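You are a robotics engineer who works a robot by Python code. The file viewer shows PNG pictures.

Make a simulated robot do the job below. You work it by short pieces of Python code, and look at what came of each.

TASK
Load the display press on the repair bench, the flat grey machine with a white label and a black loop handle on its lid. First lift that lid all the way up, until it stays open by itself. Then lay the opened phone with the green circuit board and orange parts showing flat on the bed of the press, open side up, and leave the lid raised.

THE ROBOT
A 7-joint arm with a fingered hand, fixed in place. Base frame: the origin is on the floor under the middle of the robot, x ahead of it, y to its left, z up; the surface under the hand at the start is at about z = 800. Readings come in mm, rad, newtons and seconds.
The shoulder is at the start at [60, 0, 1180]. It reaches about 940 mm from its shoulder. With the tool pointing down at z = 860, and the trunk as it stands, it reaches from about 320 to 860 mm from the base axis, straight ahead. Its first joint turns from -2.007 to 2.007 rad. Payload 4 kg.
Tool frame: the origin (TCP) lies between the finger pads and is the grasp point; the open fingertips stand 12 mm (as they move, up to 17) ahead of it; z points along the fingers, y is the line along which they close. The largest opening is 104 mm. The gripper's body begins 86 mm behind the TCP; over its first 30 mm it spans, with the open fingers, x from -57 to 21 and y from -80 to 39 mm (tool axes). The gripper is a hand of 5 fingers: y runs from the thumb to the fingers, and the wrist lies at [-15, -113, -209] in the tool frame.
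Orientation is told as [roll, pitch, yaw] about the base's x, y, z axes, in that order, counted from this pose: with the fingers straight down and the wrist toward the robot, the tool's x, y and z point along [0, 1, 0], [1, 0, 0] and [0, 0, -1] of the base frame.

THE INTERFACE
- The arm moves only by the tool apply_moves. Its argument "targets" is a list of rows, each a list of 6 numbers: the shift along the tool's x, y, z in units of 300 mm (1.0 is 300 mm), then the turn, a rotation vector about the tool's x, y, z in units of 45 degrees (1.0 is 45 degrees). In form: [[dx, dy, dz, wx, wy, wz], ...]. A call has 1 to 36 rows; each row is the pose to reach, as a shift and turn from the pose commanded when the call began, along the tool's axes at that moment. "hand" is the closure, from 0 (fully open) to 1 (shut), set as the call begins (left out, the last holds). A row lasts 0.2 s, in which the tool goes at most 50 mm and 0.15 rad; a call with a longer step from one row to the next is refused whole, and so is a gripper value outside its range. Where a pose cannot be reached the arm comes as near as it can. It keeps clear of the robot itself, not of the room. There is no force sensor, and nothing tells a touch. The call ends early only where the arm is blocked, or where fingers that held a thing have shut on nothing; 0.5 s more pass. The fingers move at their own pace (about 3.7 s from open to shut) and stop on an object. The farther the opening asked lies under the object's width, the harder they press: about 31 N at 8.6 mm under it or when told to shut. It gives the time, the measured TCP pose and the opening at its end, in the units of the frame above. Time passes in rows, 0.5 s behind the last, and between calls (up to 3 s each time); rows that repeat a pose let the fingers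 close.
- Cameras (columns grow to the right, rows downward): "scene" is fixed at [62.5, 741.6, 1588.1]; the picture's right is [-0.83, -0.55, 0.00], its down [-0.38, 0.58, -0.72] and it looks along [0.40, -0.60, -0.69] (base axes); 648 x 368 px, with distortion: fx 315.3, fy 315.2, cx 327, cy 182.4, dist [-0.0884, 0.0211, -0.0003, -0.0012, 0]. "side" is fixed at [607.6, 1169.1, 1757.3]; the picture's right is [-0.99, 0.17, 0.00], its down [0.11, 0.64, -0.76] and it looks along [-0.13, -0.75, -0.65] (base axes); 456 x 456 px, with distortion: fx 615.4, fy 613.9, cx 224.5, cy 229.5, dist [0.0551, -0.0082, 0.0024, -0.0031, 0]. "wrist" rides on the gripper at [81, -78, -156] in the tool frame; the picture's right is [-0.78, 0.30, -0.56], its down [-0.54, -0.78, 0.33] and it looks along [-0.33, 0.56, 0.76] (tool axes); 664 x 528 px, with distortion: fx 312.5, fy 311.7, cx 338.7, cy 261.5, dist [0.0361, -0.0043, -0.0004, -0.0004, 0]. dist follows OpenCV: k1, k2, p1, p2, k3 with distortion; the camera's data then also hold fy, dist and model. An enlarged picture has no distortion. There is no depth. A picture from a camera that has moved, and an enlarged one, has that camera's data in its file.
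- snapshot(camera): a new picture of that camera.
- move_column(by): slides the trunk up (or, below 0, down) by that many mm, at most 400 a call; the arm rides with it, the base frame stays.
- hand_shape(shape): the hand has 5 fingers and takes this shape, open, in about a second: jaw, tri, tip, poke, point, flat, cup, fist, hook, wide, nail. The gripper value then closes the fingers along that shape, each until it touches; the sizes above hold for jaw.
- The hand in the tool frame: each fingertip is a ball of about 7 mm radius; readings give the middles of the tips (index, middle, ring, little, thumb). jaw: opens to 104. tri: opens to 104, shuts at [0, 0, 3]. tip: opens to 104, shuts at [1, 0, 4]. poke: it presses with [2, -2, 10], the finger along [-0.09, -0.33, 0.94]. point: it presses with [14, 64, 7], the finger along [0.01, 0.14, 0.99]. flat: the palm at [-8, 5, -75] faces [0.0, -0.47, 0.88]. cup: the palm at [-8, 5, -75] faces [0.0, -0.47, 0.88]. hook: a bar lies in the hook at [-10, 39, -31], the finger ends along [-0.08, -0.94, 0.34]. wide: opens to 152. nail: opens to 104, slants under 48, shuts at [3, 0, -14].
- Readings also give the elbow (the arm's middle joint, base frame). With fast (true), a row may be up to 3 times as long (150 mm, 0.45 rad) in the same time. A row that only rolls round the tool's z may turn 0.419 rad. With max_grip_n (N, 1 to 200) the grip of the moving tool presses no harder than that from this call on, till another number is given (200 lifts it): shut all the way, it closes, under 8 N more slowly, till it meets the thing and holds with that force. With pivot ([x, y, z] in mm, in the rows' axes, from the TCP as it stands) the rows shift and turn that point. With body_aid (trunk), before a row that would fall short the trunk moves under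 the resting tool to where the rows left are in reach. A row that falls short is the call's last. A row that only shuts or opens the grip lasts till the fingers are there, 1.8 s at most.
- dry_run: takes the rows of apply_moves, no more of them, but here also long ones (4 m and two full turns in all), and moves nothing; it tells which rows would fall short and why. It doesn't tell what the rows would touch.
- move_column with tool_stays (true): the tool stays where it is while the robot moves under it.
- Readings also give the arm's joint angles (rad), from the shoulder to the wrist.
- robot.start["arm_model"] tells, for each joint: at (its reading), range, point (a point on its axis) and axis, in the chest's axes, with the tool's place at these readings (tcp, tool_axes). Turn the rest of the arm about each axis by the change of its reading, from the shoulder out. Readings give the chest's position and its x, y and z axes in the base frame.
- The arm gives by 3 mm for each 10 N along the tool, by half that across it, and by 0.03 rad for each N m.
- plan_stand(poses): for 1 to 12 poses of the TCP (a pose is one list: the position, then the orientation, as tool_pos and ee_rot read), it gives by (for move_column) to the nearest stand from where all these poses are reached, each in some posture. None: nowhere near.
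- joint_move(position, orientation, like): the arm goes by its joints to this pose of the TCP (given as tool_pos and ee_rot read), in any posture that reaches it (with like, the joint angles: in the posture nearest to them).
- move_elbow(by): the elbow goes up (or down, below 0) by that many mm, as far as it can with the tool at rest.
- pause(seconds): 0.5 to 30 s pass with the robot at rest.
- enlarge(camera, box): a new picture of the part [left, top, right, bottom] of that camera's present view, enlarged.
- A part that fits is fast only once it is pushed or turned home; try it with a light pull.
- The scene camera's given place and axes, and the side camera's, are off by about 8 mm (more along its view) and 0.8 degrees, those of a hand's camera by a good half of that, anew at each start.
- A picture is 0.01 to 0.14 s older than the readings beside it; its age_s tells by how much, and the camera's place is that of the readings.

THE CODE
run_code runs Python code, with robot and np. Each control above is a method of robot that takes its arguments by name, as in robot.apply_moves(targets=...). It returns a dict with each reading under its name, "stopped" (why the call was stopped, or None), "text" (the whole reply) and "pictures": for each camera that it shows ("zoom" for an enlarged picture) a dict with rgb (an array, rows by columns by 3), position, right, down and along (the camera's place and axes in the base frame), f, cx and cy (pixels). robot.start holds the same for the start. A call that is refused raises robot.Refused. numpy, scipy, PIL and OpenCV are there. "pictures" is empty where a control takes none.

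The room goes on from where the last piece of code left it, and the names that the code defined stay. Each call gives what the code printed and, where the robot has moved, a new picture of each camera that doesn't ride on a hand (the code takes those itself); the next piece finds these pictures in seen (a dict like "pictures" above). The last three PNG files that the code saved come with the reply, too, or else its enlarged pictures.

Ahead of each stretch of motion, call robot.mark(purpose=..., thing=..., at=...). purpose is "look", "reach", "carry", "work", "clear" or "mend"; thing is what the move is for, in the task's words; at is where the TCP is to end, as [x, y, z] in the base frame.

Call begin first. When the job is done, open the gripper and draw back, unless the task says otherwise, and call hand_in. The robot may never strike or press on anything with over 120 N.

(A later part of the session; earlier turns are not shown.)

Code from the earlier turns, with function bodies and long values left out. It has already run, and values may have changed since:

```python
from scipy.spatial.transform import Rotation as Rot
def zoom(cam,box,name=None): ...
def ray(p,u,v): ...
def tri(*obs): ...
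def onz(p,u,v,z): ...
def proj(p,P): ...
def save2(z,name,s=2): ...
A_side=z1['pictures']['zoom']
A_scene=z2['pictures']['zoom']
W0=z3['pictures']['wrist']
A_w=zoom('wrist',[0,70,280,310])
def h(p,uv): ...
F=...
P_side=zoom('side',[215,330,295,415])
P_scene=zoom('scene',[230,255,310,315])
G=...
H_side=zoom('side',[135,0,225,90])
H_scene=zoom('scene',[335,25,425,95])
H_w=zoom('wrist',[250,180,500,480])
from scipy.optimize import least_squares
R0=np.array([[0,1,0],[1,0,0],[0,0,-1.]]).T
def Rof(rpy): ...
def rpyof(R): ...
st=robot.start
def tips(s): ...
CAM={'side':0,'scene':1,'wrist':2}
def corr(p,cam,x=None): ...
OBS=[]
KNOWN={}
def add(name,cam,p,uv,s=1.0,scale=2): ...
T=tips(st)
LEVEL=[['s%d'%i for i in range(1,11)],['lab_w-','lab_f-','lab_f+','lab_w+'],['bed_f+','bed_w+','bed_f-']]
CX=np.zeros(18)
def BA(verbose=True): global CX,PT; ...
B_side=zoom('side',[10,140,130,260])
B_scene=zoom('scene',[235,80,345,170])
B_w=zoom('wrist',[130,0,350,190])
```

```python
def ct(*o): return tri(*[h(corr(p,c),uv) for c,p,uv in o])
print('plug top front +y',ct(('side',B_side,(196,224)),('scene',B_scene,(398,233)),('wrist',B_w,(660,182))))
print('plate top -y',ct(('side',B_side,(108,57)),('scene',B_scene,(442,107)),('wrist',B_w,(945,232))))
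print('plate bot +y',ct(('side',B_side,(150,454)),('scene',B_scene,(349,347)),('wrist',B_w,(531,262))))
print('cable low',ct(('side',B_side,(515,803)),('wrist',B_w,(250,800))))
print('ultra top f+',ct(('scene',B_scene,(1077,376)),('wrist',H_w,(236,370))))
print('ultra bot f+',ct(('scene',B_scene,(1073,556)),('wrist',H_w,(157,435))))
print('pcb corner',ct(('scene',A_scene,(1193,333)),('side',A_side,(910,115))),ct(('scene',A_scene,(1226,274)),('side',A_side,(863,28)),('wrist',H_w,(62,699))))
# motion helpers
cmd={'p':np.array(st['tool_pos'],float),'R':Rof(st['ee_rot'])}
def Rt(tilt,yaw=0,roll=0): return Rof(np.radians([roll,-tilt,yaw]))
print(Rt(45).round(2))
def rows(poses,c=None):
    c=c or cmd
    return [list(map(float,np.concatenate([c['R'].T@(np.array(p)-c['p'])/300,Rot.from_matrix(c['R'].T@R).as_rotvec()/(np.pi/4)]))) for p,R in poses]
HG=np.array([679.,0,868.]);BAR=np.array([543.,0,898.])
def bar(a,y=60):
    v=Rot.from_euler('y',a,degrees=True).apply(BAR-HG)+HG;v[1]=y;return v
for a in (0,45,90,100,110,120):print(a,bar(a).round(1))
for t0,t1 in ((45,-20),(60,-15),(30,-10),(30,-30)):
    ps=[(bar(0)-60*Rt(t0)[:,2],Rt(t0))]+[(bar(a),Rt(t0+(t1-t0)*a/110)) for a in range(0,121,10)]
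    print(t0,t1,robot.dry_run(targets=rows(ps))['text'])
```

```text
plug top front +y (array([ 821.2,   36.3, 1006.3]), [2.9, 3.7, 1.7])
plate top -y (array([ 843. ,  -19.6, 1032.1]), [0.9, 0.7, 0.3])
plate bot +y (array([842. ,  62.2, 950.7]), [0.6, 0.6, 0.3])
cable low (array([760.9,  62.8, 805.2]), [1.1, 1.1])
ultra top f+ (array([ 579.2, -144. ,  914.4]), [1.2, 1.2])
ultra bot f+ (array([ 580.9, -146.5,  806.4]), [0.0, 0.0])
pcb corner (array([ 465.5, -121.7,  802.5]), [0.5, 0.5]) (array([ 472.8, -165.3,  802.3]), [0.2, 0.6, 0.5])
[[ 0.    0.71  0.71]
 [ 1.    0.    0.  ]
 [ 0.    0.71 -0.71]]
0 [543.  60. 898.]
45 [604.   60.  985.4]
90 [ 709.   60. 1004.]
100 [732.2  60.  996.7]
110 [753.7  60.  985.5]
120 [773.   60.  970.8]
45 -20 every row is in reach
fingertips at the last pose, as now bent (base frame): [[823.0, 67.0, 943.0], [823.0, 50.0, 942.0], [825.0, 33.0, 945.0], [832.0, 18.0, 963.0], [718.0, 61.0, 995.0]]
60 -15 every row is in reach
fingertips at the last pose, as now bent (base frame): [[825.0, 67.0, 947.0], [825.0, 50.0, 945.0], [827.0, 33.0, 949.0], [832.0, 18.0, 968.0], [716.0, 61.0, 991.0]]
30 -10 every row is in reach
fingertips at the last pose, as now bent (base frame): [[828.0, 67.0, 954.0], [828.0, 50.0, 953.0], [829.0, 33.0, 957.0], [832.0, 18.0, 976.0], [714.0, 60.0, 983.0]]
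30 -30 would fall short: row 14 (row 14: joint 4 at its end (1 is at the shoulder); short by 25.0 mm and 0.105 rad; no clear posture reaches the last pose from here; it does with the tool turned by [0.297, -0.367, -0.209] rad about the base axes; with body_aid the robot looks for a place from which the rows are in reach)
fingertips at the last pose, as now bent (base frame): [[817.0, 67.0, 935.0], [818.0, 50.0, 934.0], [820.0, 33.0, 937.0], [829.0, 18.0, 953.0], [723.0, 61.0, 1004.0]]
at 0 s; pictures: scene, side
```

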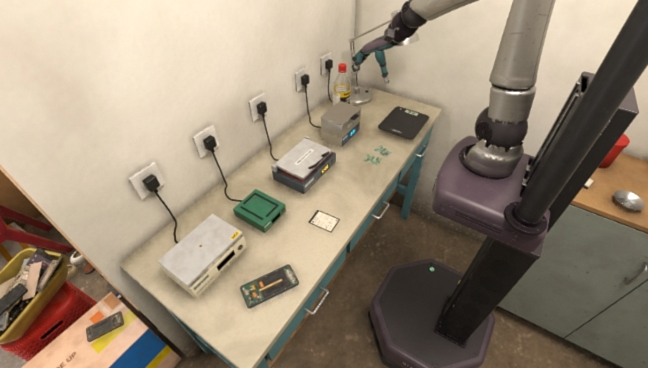

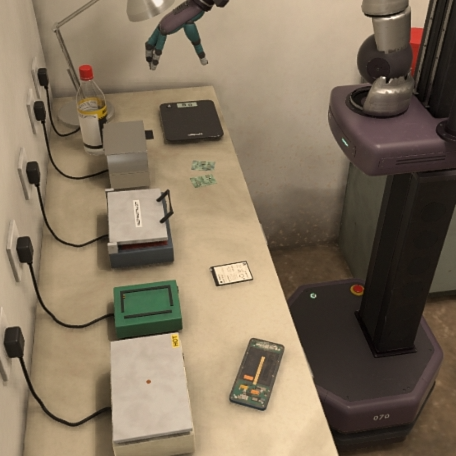

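```python
from scipy.spatial.transform import Slerp
from math import comb
def ease(n,ramp=0.3):
    t=np.linspace(0,1,2001);v=np.minimum(1,np.minimum(t,1-t)/ramp)+0.08;s=np.cumsum(v);s=(s-s[0])/(s[-1]-s[0])
    return np.interp(np.arange(1,n+1)/n,t,s)
def curve(ctrl,R1,n,rwin=(0,1),c=None):
    c=c or cmd
    C=np.array([c['p']]+list(ctrl),float);m=len(C)-1
    t=np.linspace(0,1,400);B=sum(comb(m,i)*((1-t)**(m-i)*t**i)[:,None]*C[i] for i in range(m+1))
    L=np.concatenate([[0],np.cumsum(np.linalg.norm(np.diff(B,axis=0),axis=1))]);L/=L[-1]
    sl=Slerp([0,1],Rot.from_matrix([c['R'],R1]))
    return [(np.array([np.interp(s,L,B[:,k]) for k in range(3)]),sl(np.clip((s-rwin[0])/(rwin[1]-rwin[0]),0,1)).as_matrix()) for s in ease(n)]
def go(poses,**kw):
    global last
    r=robot.apply_moves(targets=rows(poses),**kw);last=r
    cmd['p'],cmd['R']=np.array(poses[-1][0],float),poses[-1][1]
    print('stopped',r['stopped'],'t',r['time_s'],'pos',r['tool_pos'],'err',(np.array(r['tool_pos'])-cmd['p']).round(1),'rot',r['ee_rot'],'want',rpyof(cmd['R']).round(3),'w',r['gripper_width'])
    print(' tips',r['fingertips'],'\n q',r['joint angles'],'elbow',r['elbow'])
    if r['stopped']:print(r['text'])
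    return r
Rg=Rt(40);pre=bar(0)-45*Rg[:,2]
ps=curve([[480,0,1060],pre-70*Rg[:,2]],Rg,2)  # placeholder for shape
ps=curve([[470,-20,1070],pre-70*Rg[:,2],pre],Rg,13)
print(np.array([p for p,_ in ps]).round(0))
d=robot.dry_run(targets=rows(ps));print(d['text'])
if 'every row is in reach' in d['text']:
    robot.mark(purpose='reach',thing='black loop handle on the lid of the display press',at=[float(v) for v in bar(0)])
    r=go(ps,hand=0.62);S1=r
    W1=robot.snapshot(camera='wrist')['pictures']['wrist']
    save2(W1,'a')
    C_side=zoom('side',[125,155,225,255]);C_scene=zoom('scene',[285,125,375,205])
    save2(C_side,'b');save2(C_scene,'c')
```

```text
[[ 487. -152. 1130.]
 [ 486. -139. 1124.]
 [ 483. -119. 1114.]
 [ 480.  -93. 1099.]
 [ 478.  -64. 1081.]
 [ 477.  -37. 1062.]
 [ 477.  -10. 1041.]
 [ 479.   14. 1018.]
 [ 484.   35.  993.]
 [ 492.   50.  968.]
 [ 502.   58.  949.]
 [ 510.   60.  938.]
 [ 514.   60.  932.]]
every row is in reach
fingertips at the last pose, as now bent (base frame): [[559.0, 66.0, 968.0], [561.0, 49.0, 968.0], [558.0, 32.0, 971.0], [545.0, 17.0, 984.0], [469.0, 60.0, 893.0]]
stopped None t 4.2 pos [514.0, 62.2, 933.1] err [-0.1  2.2  0.6] rot [-0.005, -0.699, 0.003] want [ 0.    -0.698 -0.   ] w 38.6
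 tips [[5.9, 27.3, 4.3], [-10.8, 26.1, 3.5], [-27.9, 27.8, -0.8], [-43.3, 28.5, -11.1], [-0.8, -26.8, 2.7]] 
 q [0.702, 1.395, 0.789, 2.302, -0.199, -1.518, -0.881] elbow [324.2, -223.8, 1242.4]
at 4 s; pictures: scene, side, a.png, b.png, c.png
```

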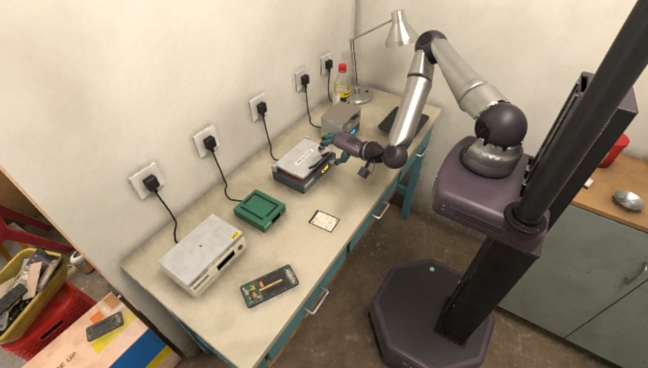

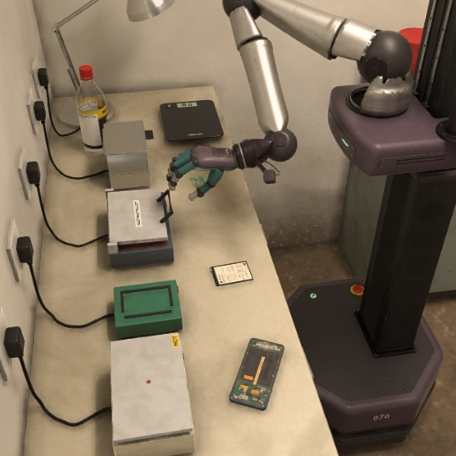

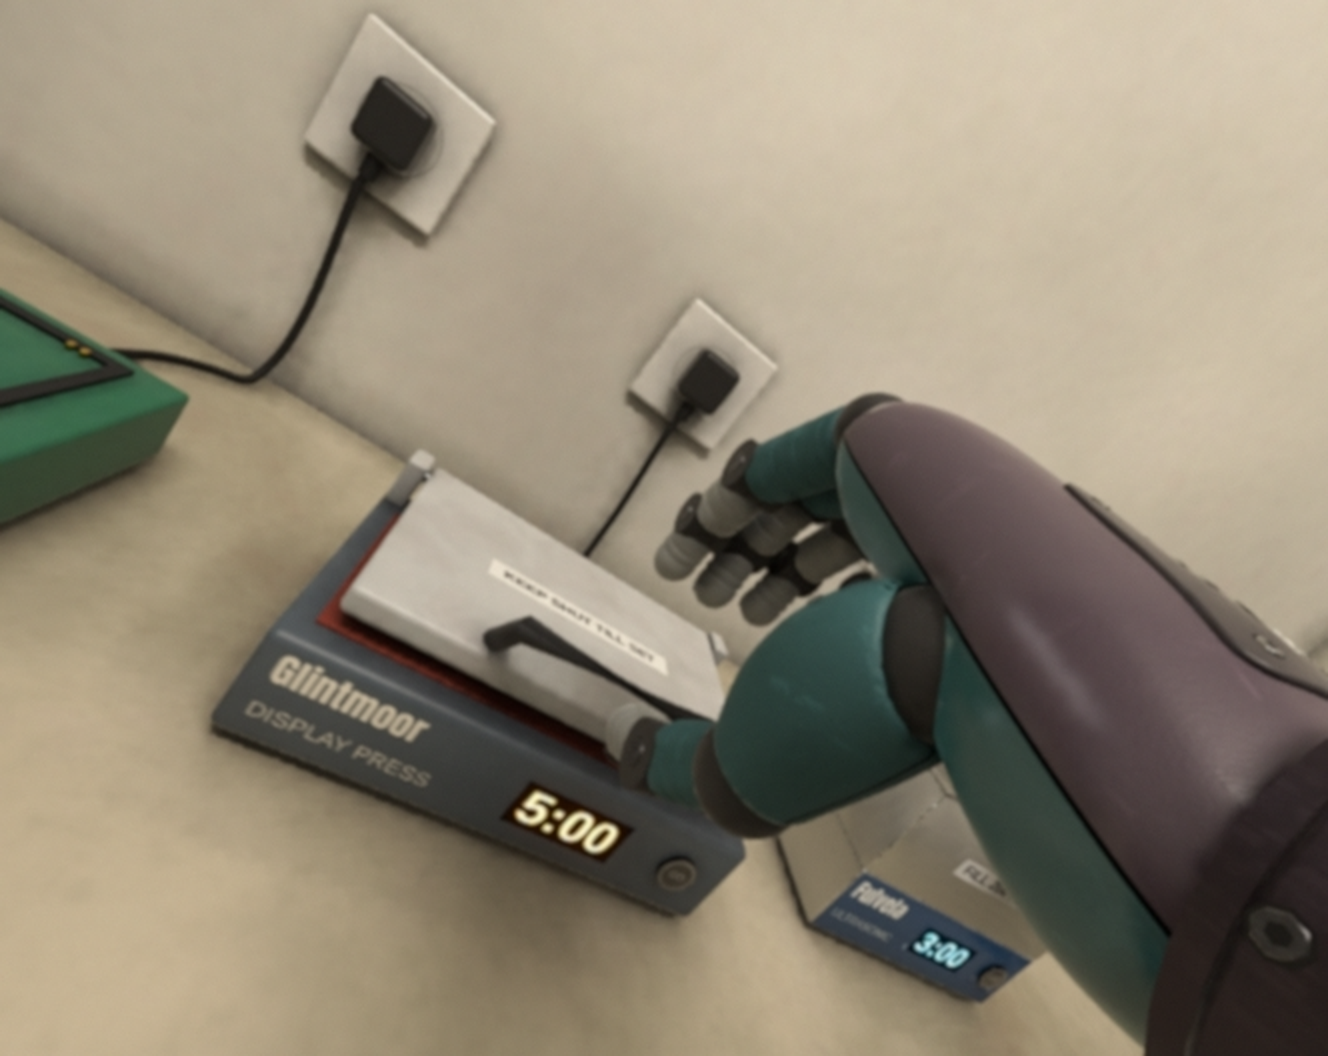

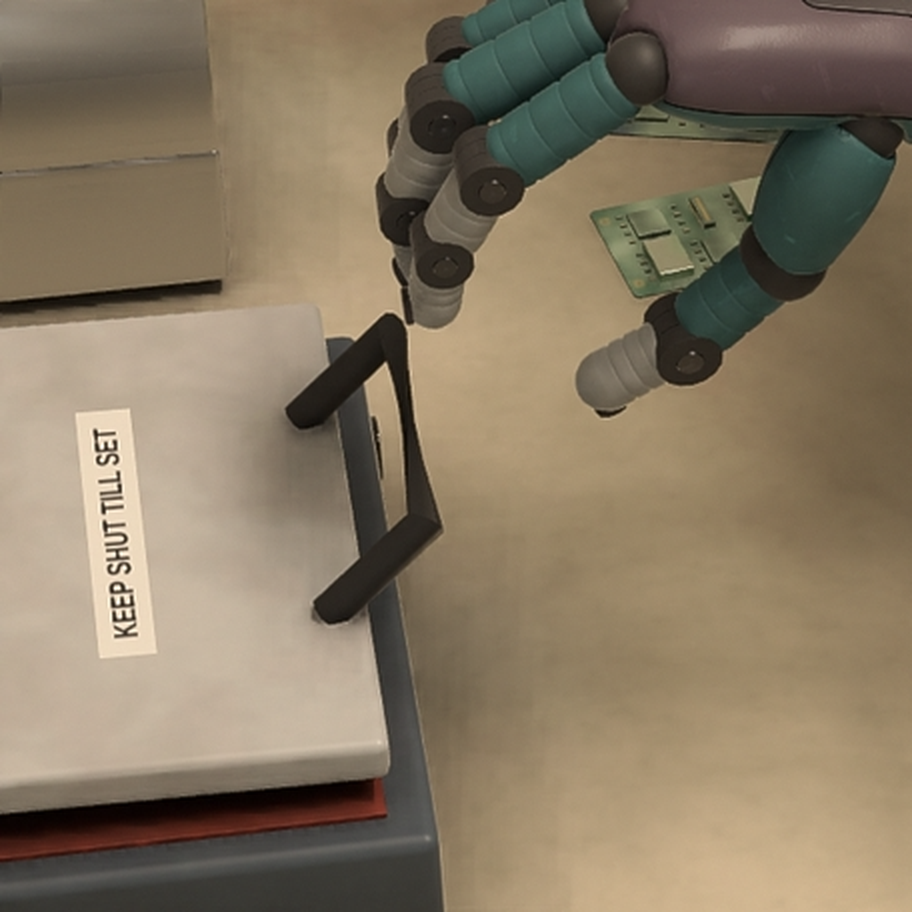

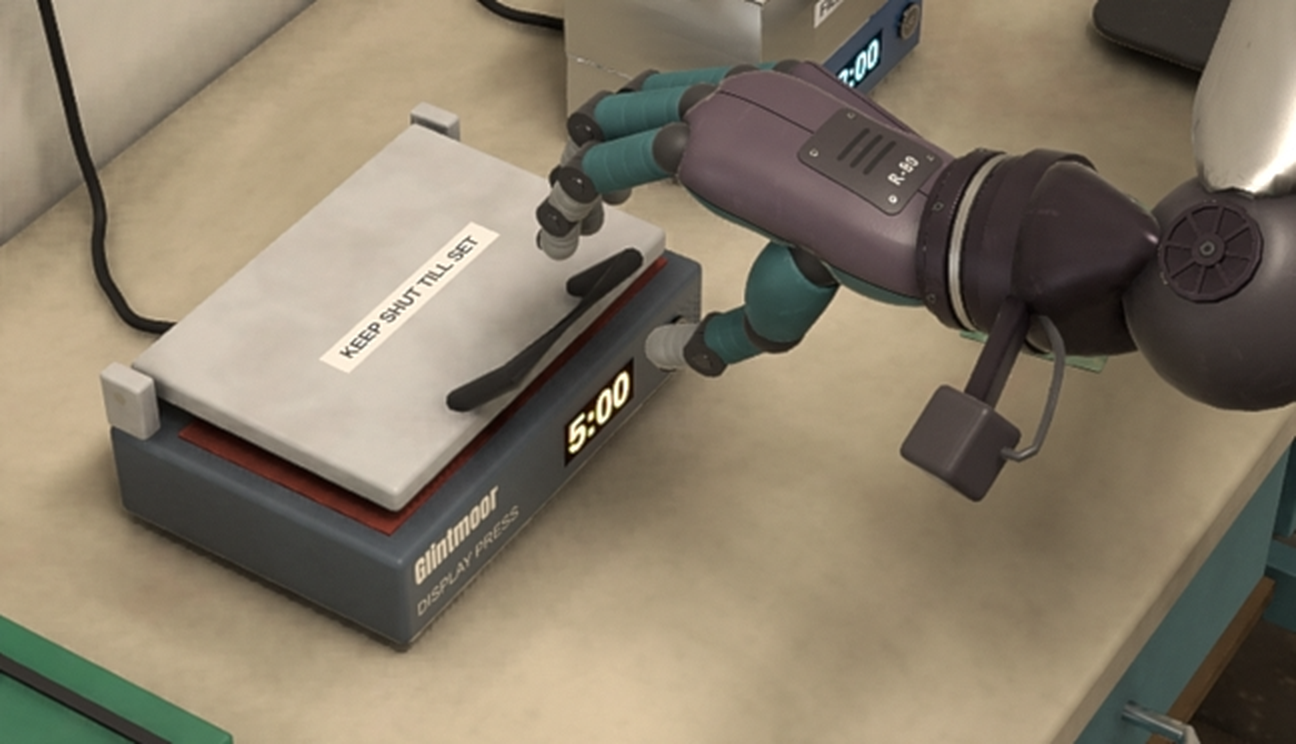

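```python
s=robot.snapshot(camera='wrist');print({k:v for k,v in s.items() if k not in('pictures','text')})
C_w=zoom('wrist',[140,215,380,405]);save2(C_w,'a')
D_side=zoom('side',[100,230,140,270]);save2(D_side,'b')
D_scene=zoom('scene',[265,155,300,180]);save2(D_scene,'c')
```

```text
{'stopped': None, 'taken': ''}
at 4 s; pictures: a.png, b.png, c.png
```

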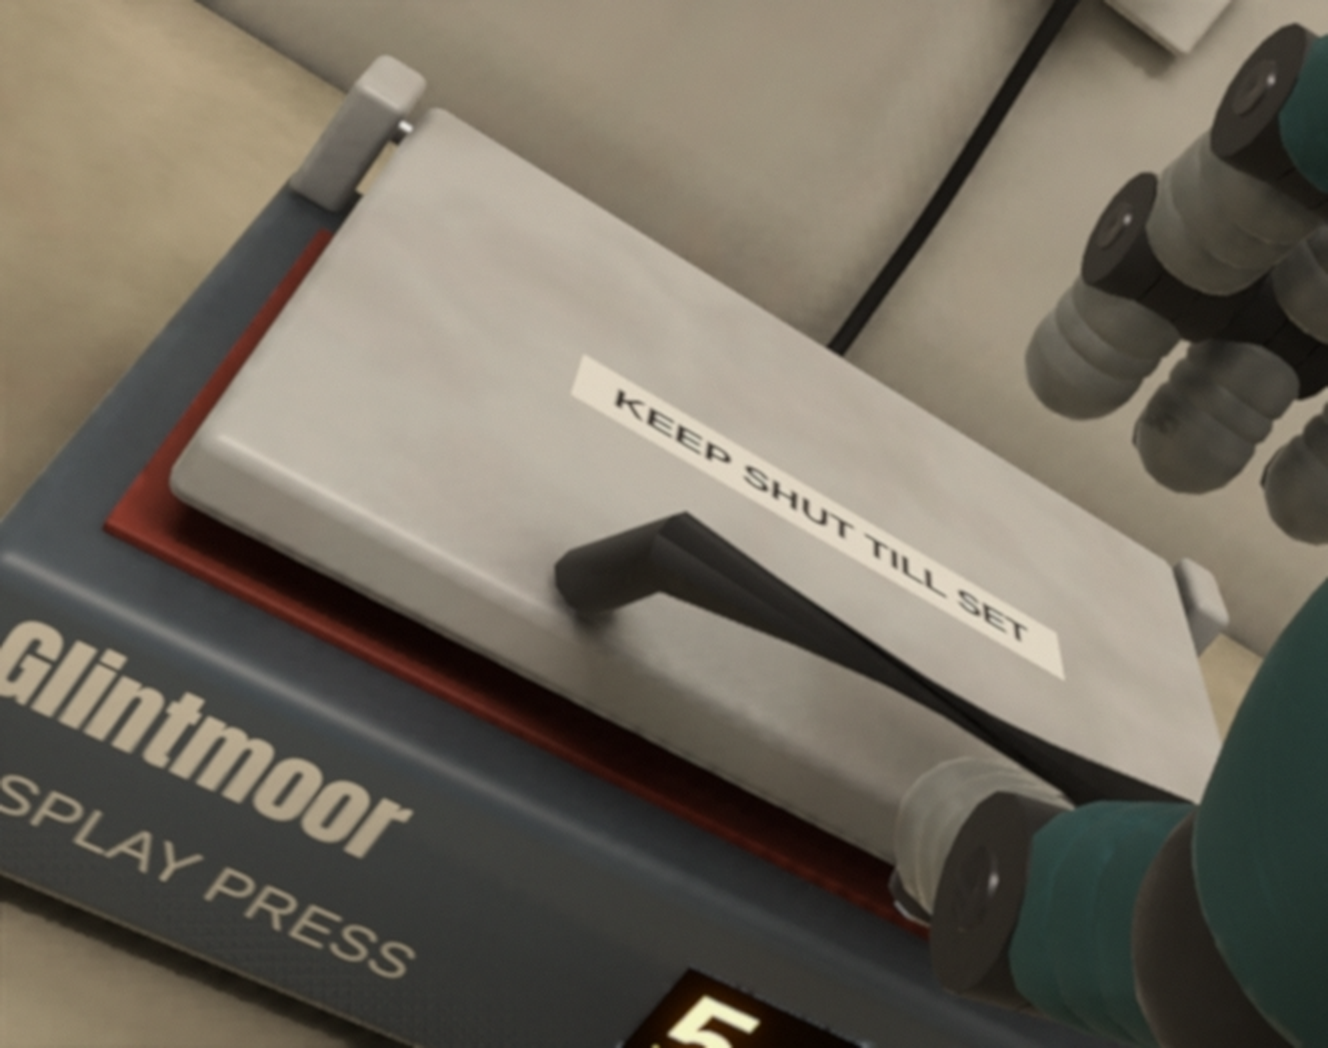

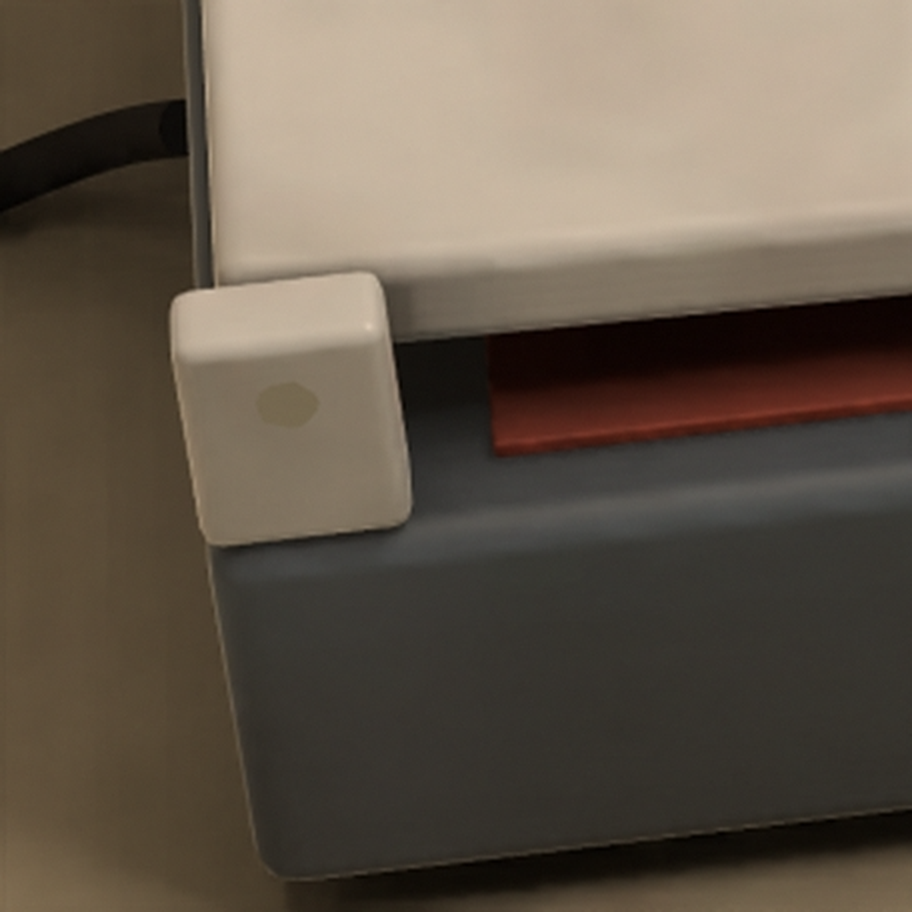

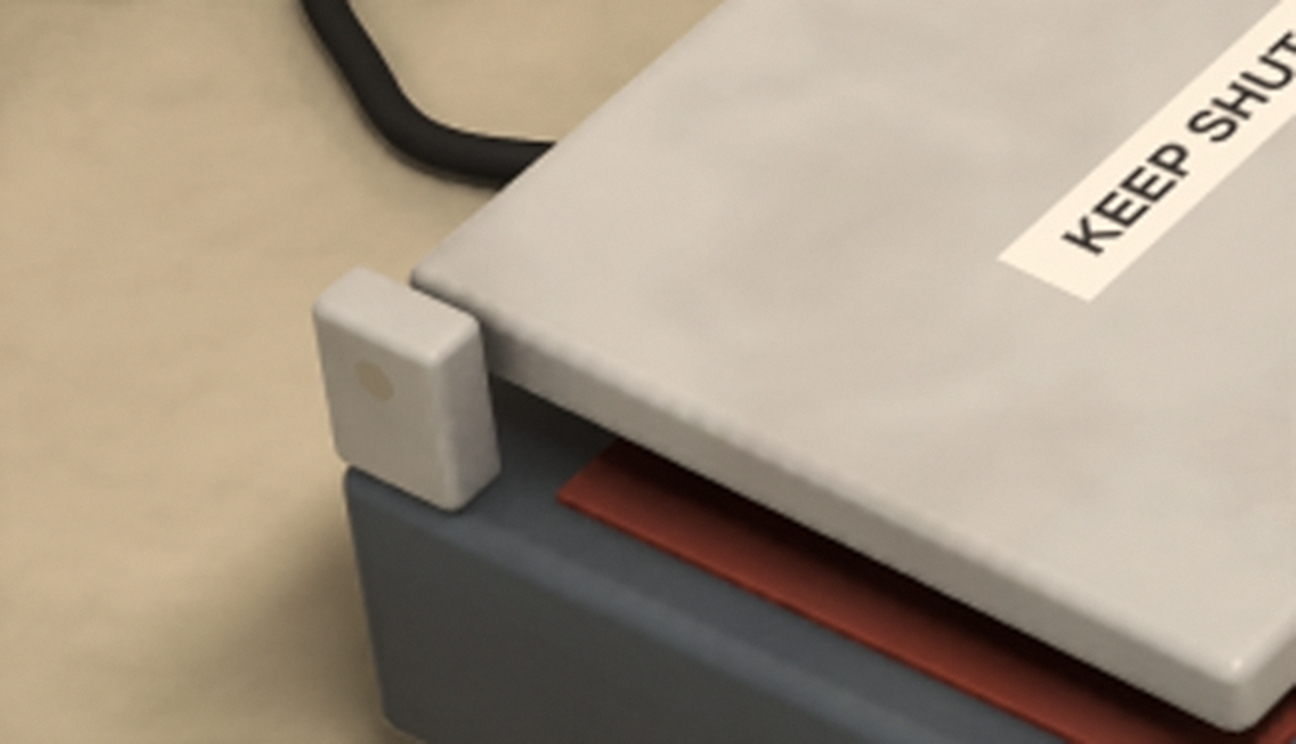

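```python
Rs=Rof(st['ee_rot']);Mw=np.array([W0['right'],W0['down'],W0['along']]).T
camR=Rs.T@Mw;camP=Rs.T@(W0['position']-np.array(st['tool_pos']));print(camP)
def toolfrom(p):
    M=np.array([p['right'],p['down'],p['along']]).T;R=M@camR.T
    return p['position']-R@camP,R
tp,tR=toolfrom(C_w);print(tp,rpyof(tR),toolfrom(W1)[0])
T=tips(S1)
KNOWN['th1']=T[4];KNOWN['ix1']=T[0]
add('th1','side',C_side,(606,381),2);add('ix1','side',C_side,(435,302),2)
add('th1','scene',C_scene,(667,346),1.5);add('ix1','scene',C_scene,(559,240),1.5)
T2=tp+np.array(S1['fingertips'])@tR.T
KNOWN['ix1w']=T2[0];KNOWN['mi1w']=T2[1]
add('ix1w','wrist',C_w,(1085,360),3);add('mi1w','wrist',C_w,(1192,436),3)
for n,uv,s_ in (('lab_w+',(584,354),1),('lab_f+',(570,394),1),('lab_f-',(1066,681),1),('lab_w-',(1057,634),1),('bed_f+',(104,524),1.5),('bed_w+',(321,229),1.5),('foot+',(586,583),4),('cor+',(672,552),5),('lid_f+',(205,432),5)):
    add(n,'wrist',C_w,uv,s_)
add('pin+','side',D_side,(288,405),1.5);add('pin+','scene',D_scene,(375,380),1.5)
for n,a,b,c,d in (('pl_t-',(108,57),(442,107),(945,232),(774,366)),('pl_b+',(150,454),(349,347),(531,262),(630,389))):
    add(n,'side',B_side,a,2);add(n,'scene',B_scene,b,2);add(n,'wrist',B_w,c,3);add(n,'wrist',W1,d,1)
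BA(False)
for n in ('cor+','cor-','foot+','foot-','pin+','lab_w+','lab_w-','bed_f+','bed_w+','bed_f-','s1','s10'):print(n,PT[n].round(1))
cw=corr(C_w,'wrist');print('pin in wrist',proj(cw,[PT['pin+'][0],144,PT['pin+'][2]])*2+.5)
print('bar waist',ct(('side',C_side,(409,425)),('scene',C_scene,(575,320)),('wrist',A_w,(290,672)),('wrist',C_w,(965,720))))
```

```text
[  81.60139615  -77.16304589 -155.51847638]
[513.44204213  61.6846417  932.86501961] [-0.00192152 -0.70170973  0.00170147] [513.44204213  61.6846417  932.86501961]
cost 16.99817286488058 129
[[ 0.38  0.1  -0.07 -0.05 -0.63  0.01]
 [-0.39 -1.26 -0.08 -0.24 -0.25  0.68]
 [ 0.31  0.12  1.71 -0.26  0.78  0.29]]
cor+ [543.2  91.  897.4]
cor- [544.2   8.8 897.3]
foot+ [569.4  89.2 871.5]
foot- [569.7   9.3 871.8]
pin+ [679.7 154.2 868.2]
lab_w+ [626.8  99.9 873.4]
lab_w- [ 6.268e+02 -4.000e-01  8.733e+02]
bed_f+ [561.6 144.5 851.6]
bed_w+ [661.5 144.7 851.6]
bed_f- [562.4 -44.8 851.6]
s1 [422.9 406.6 806.7]
s10 [434.1 553.8 806.6]
pin in wrist [397.00211498 128.49973711]
bar waist (array([544.2,  46.1, 894.2]), [0.6, 1.7, 0.4, 1.9])
at 4 s; pictures: none, as the robot has not moved
```

```python
HG=np.array([679.7,0,868.2]);BAR=np.array([544.,0,896.8])
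def bar(a,y=59):
    v=Rot.from_euler('y',a,degrees=True).apply(BAR-HG)+HG;v[1]=y;return v
robot.mark(purpose='reach',thing='black loop handle on the lid of the display press',at=[float(v) for v in bar(0)])
r=go(curve([bar(0)],Rg,5),hand=0.72)
r=go([(bar(0),Rg)],hand=1.0,max_grip_n=18)
E_w=zoom('wrist',[220,200,460,390]);save2(E_w,'a')
E_side=zoom('side',[135,170,205,240]);save2(E_side,'b')
E_scene=zoom('scene',[295,140,355,185]);save2(E_scene,'c')
```

```text
stopped None t 6.5 pos [541.8, 59.3, 896.6] err [-2.2  0.3 -0.2] rot [-0.005, -0.699, 0.003] want [-0.    -0.698  0.   ] w 29.2
 tips [[5.9, 22.1, 5.1], [-11.6, 21.9, 4.1], [-27.2, 21.5, -0.1], [-43.1, 24.8, -11.8], [0.7, -22.5, 2.4]] 
 q [0.674, 1.464, 0.747, 2.168, -0.246, -1.457, -0.855] elbow [333.9, -216.7, 1218.6]
stopped None t 8.3 pos [544.1, 59.8, 897.4] err [0.1 0.8 0.6] rot [-0.007, -0.699, 0.005] want [ 0.    -0.698  0.   ] w 3.5
 tips [[8.7, 8.3, 3.8], [-9.3, 9.0, 4.4], [-28.6, 10.6, -0.2], [-42.4, 4.7, -12.0], [1.2, -9.6, 2.6]] 
 q [0.674, 1.463, 0.747, 2.166, -0.246, -1.456, -0.855] elbow [330.5, -215.2, 1216.8]
at 8 s; pictures: scene, side, a.png, b.png, c.png
```

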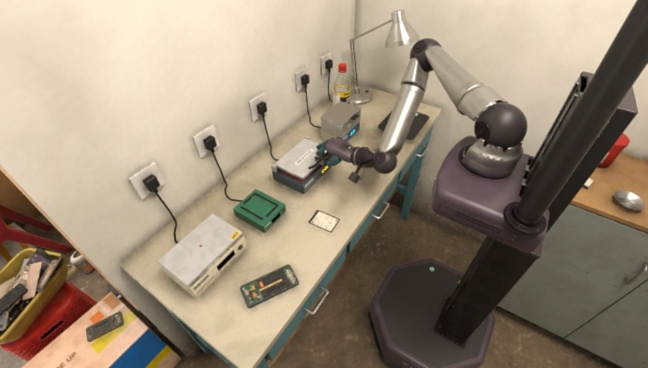

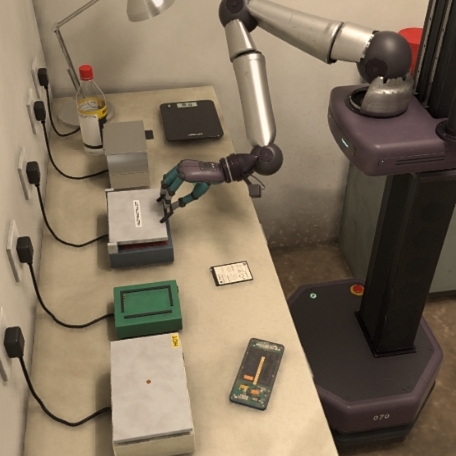

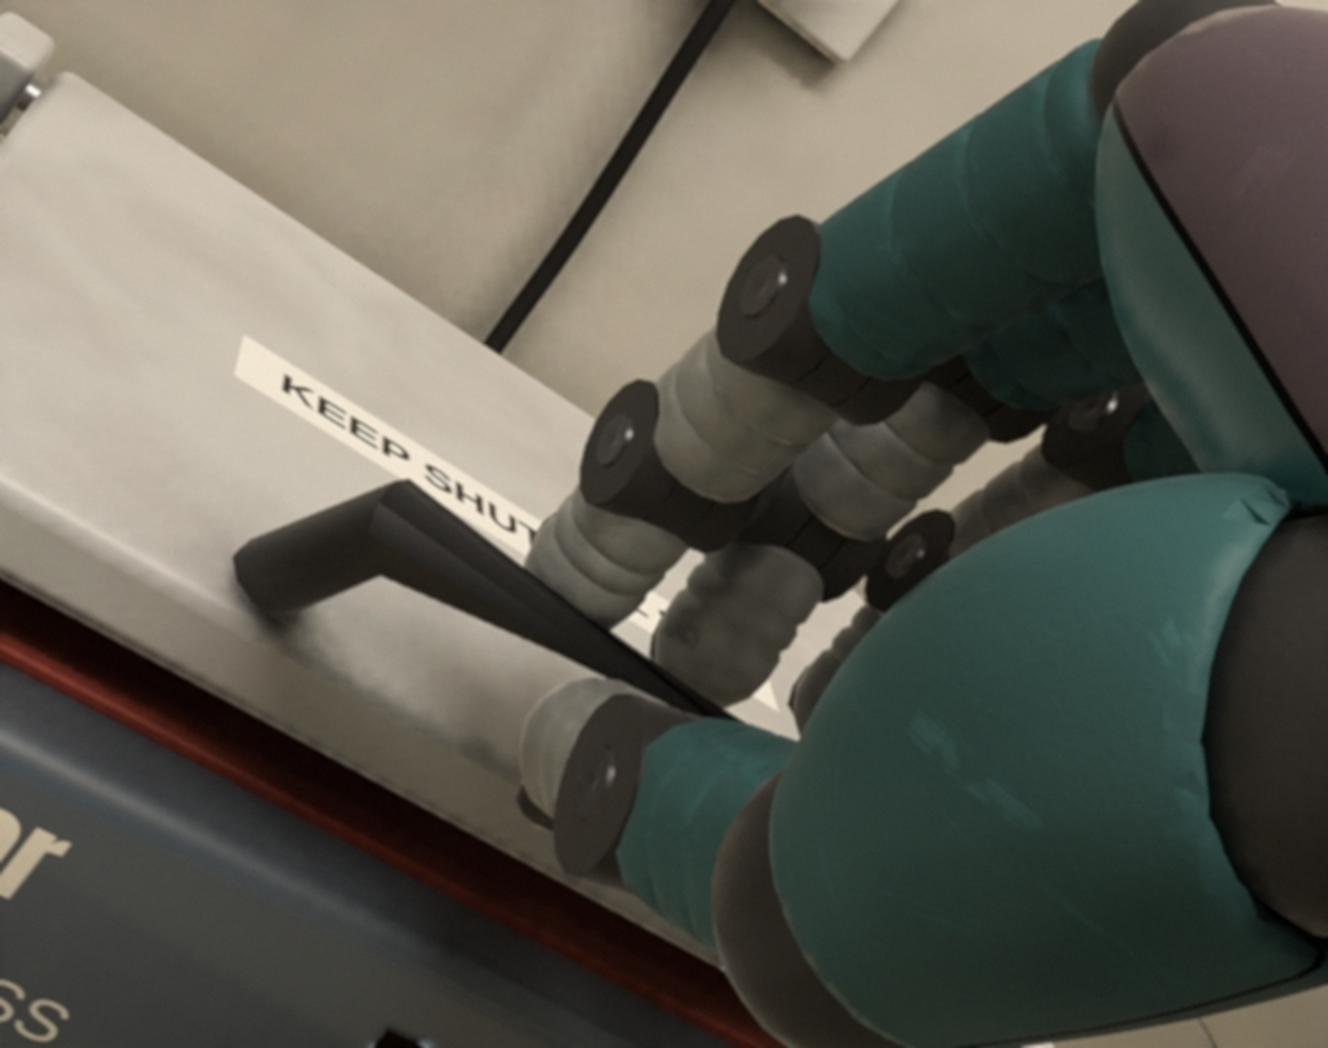

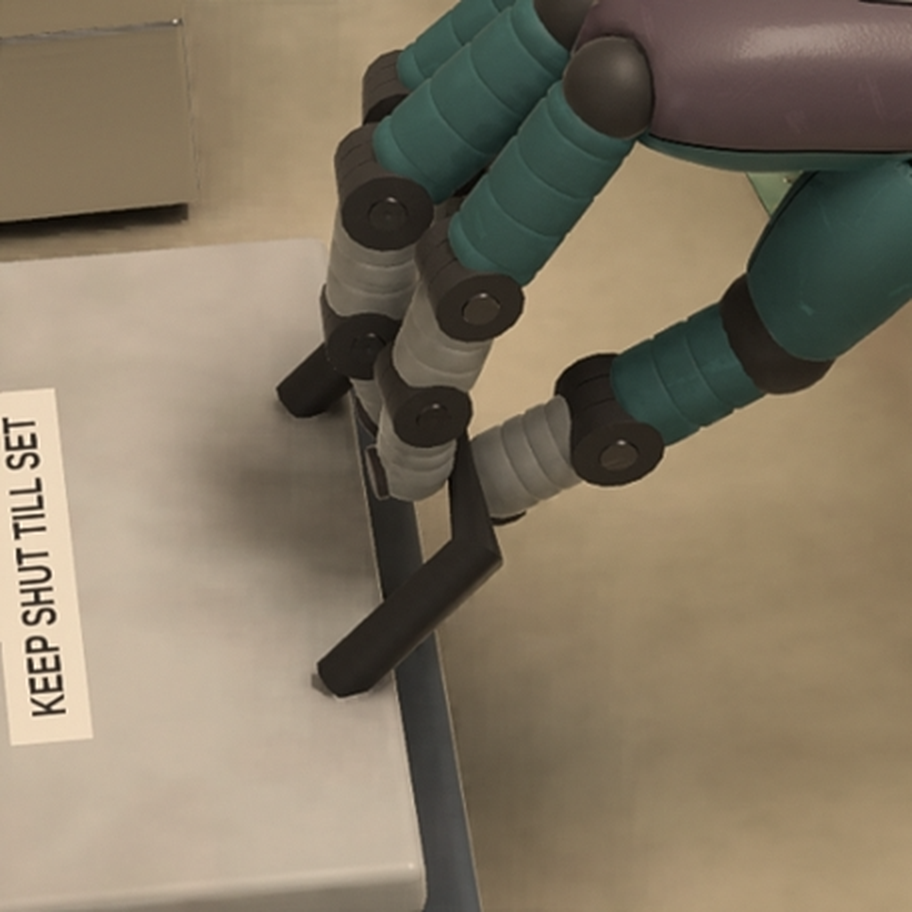

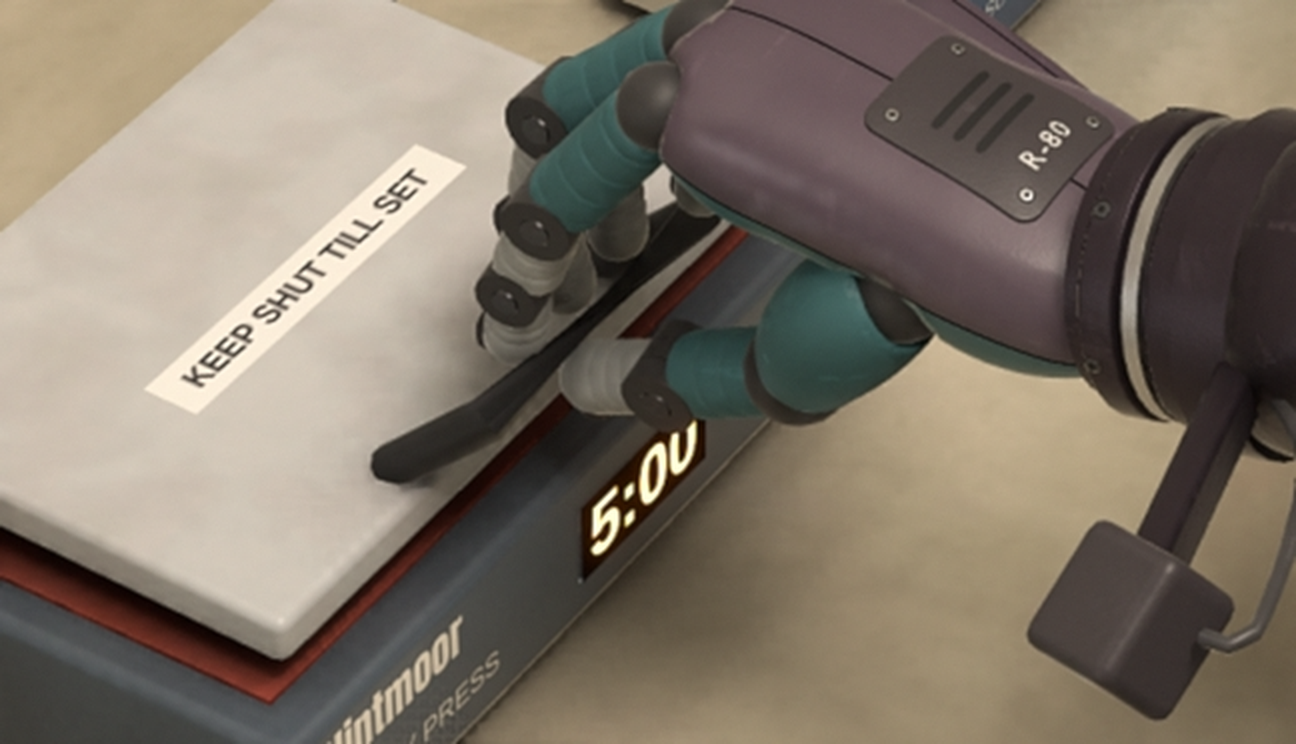

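```python
def tilt(a): return 40-55*a/105
def arc(a0,a1,n): return [(bar(a),Rt(tilt(a))) for a in a0+(a1-a0)*ease(n,0.25)]
robot.mark(purpose='work',thing='lid of the display press',at=[float(v) for v in bar(103)])
r=go(arc(0,35,9))
def shots(bs=[85,130,205,275],bc=[255,105,365,200],bw=[120,150,480,440]):
    global Zw,Zs,Zc
    Zw=zoom('wrist',bw);save2(Zw,'a');Zs=zoom('side',bs);save2(Zs,'b');Zc=zoom('scene',bc);save2(Zc,'c')
shots()
```

```text
stopped None t 10.7 pos [584.4, 58.9, 969.0] err [-0.5 -0.1 -0.5] rot [0.0, -0.375, 0.006] want [ 0.    -0.378  0.   ] w 3.6
 tips [[6.3, 8.1, 4.0], [-10.0, 8.8, 4.1], [-28.2, 9.3, -0.2], [-42.4, 4.7, -12.0], [0.6, -11.4, 2.3]] 
 q [0.714, 1.072, 1.014, 2.101, 0.457, -0.929, -1.068] elbow [291.1, -202.5, 1347.9]
at 11 s; pictures: scene, side, a.png, b.png, c.png
```

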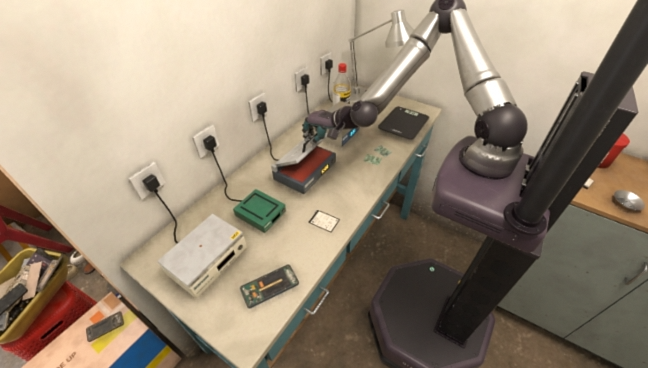

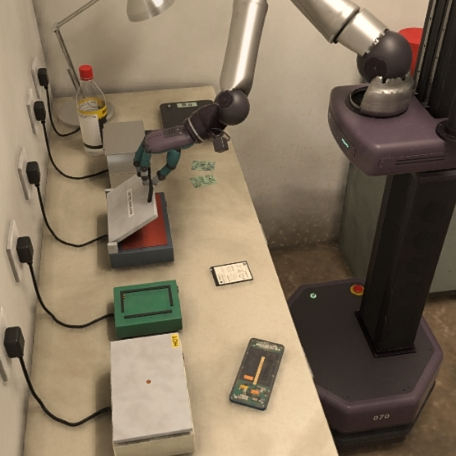

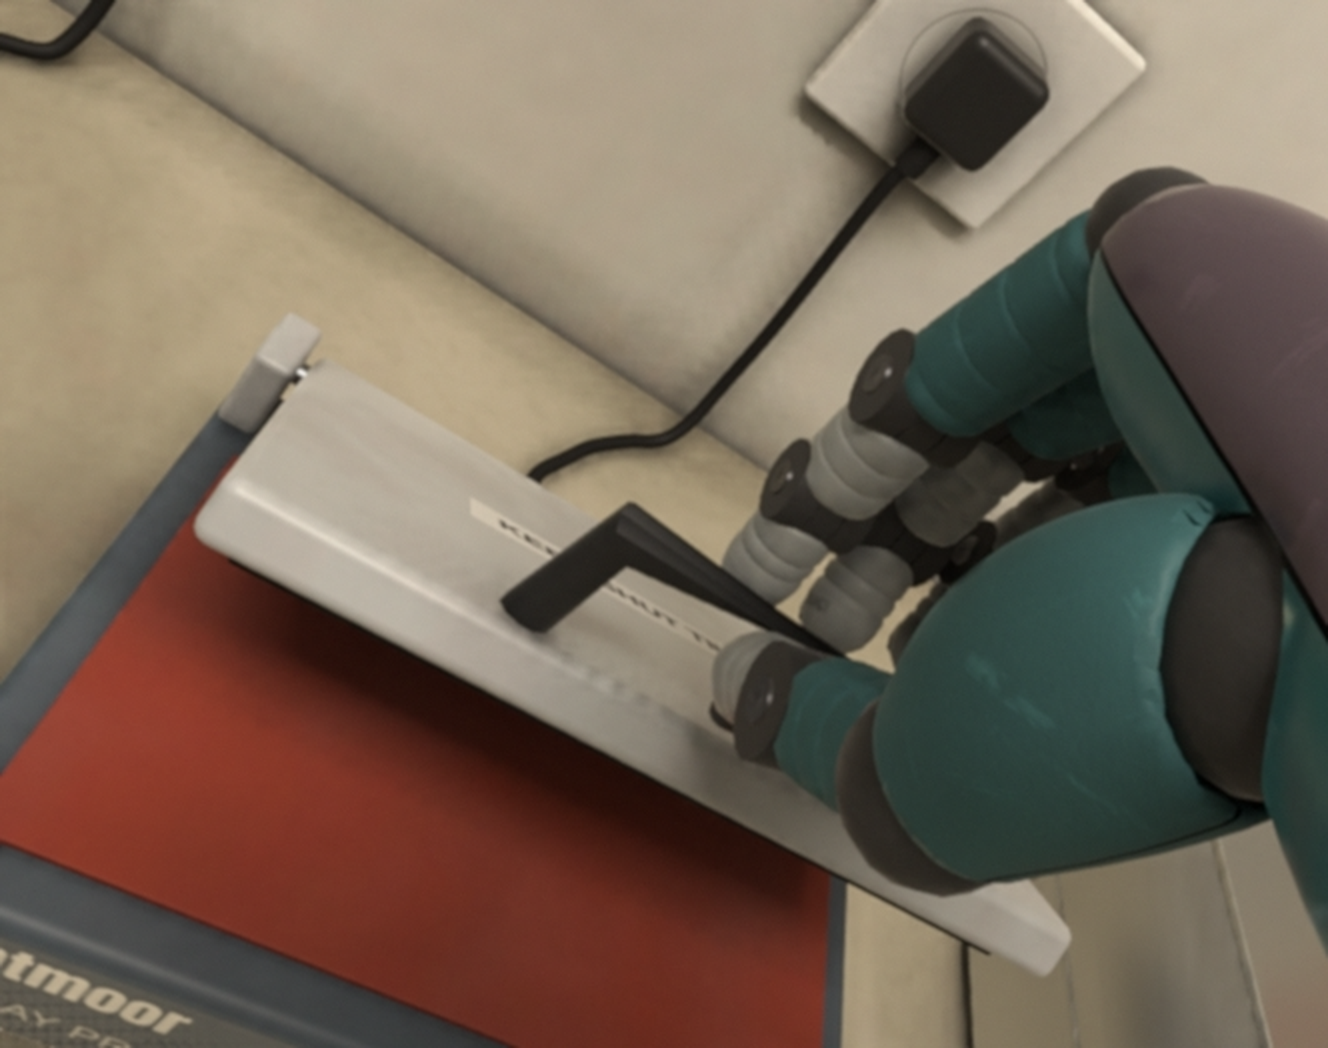

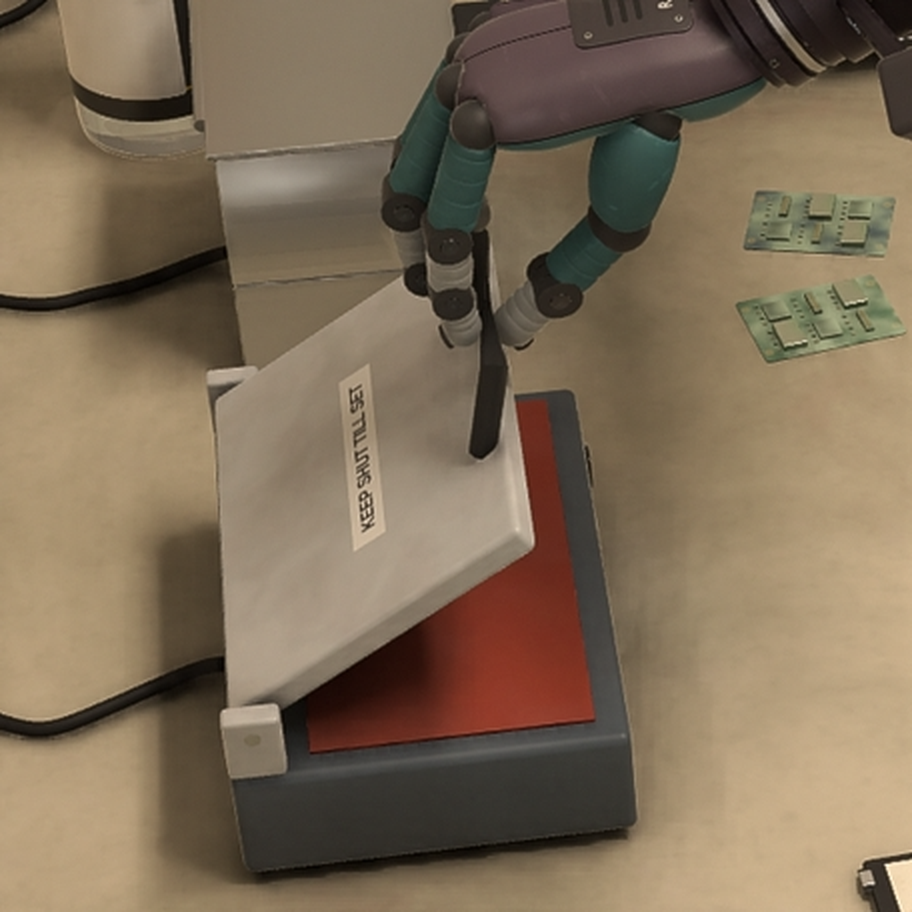

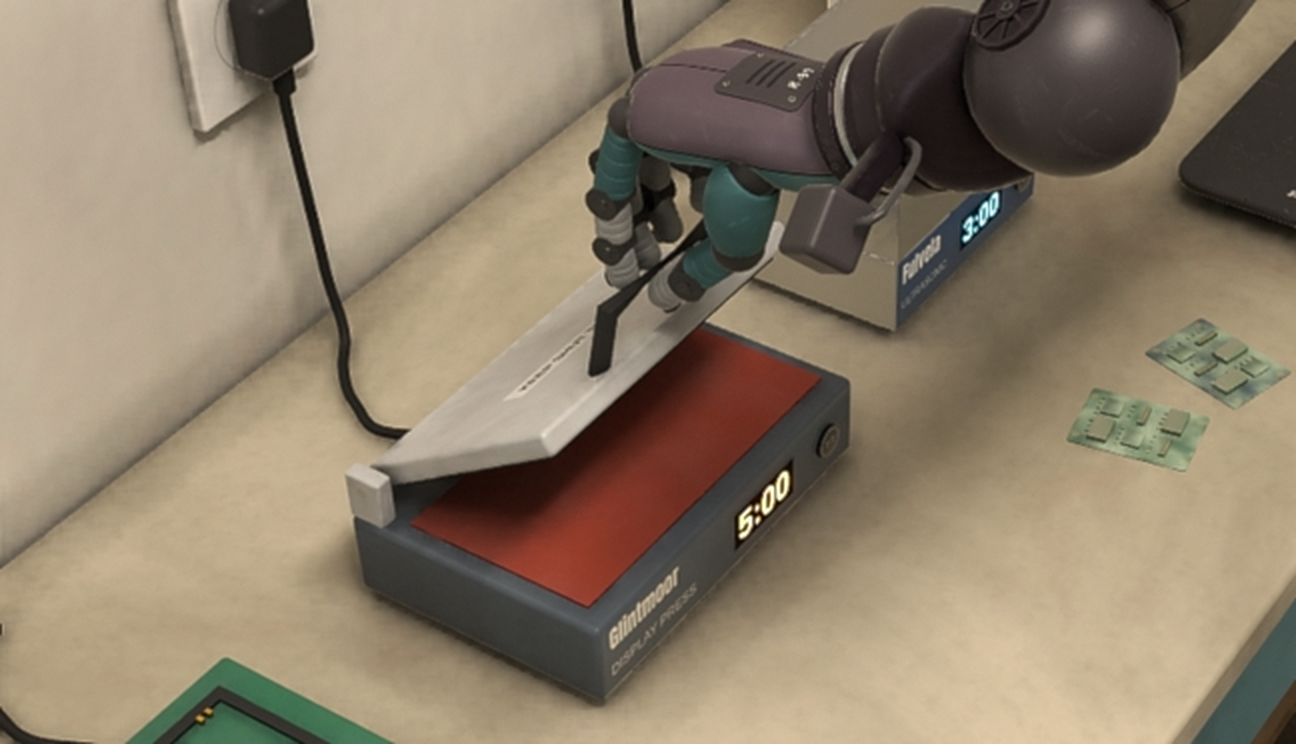

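```python
print('lamp',tri((st['pictures']['scene'],400,40),(st['pictures']['side'],150,8)))
r=go(arc(35,94,13))
shots()
```

```text
lamp (array([ 519.9, -477.4, 1146.7]), [2.5, 2.5])
stopped None t 13.8 pos [715.0, 60.0, 1000.7] err [-2.7  1.  -0.9] rot [0.002, 0.168, 0.007] want [0.    0.161 0.   ] w 4.2
 tips [[6.3, 8.1, 4.0], [-11.5, 8.0, 4.0], [-28.4, 9.8, 1.2], [-42.4, 4.7, -12.0], [0.6, -9.5, 1.9]] 
 q [0.428, 1.136, 1.023, 1.194, 1.894, -0.885, -2.45] elbow [350.5, -133.6, 1328.1]
at 14 s; pictures: scene, side, a.png, b.png, c.png
```

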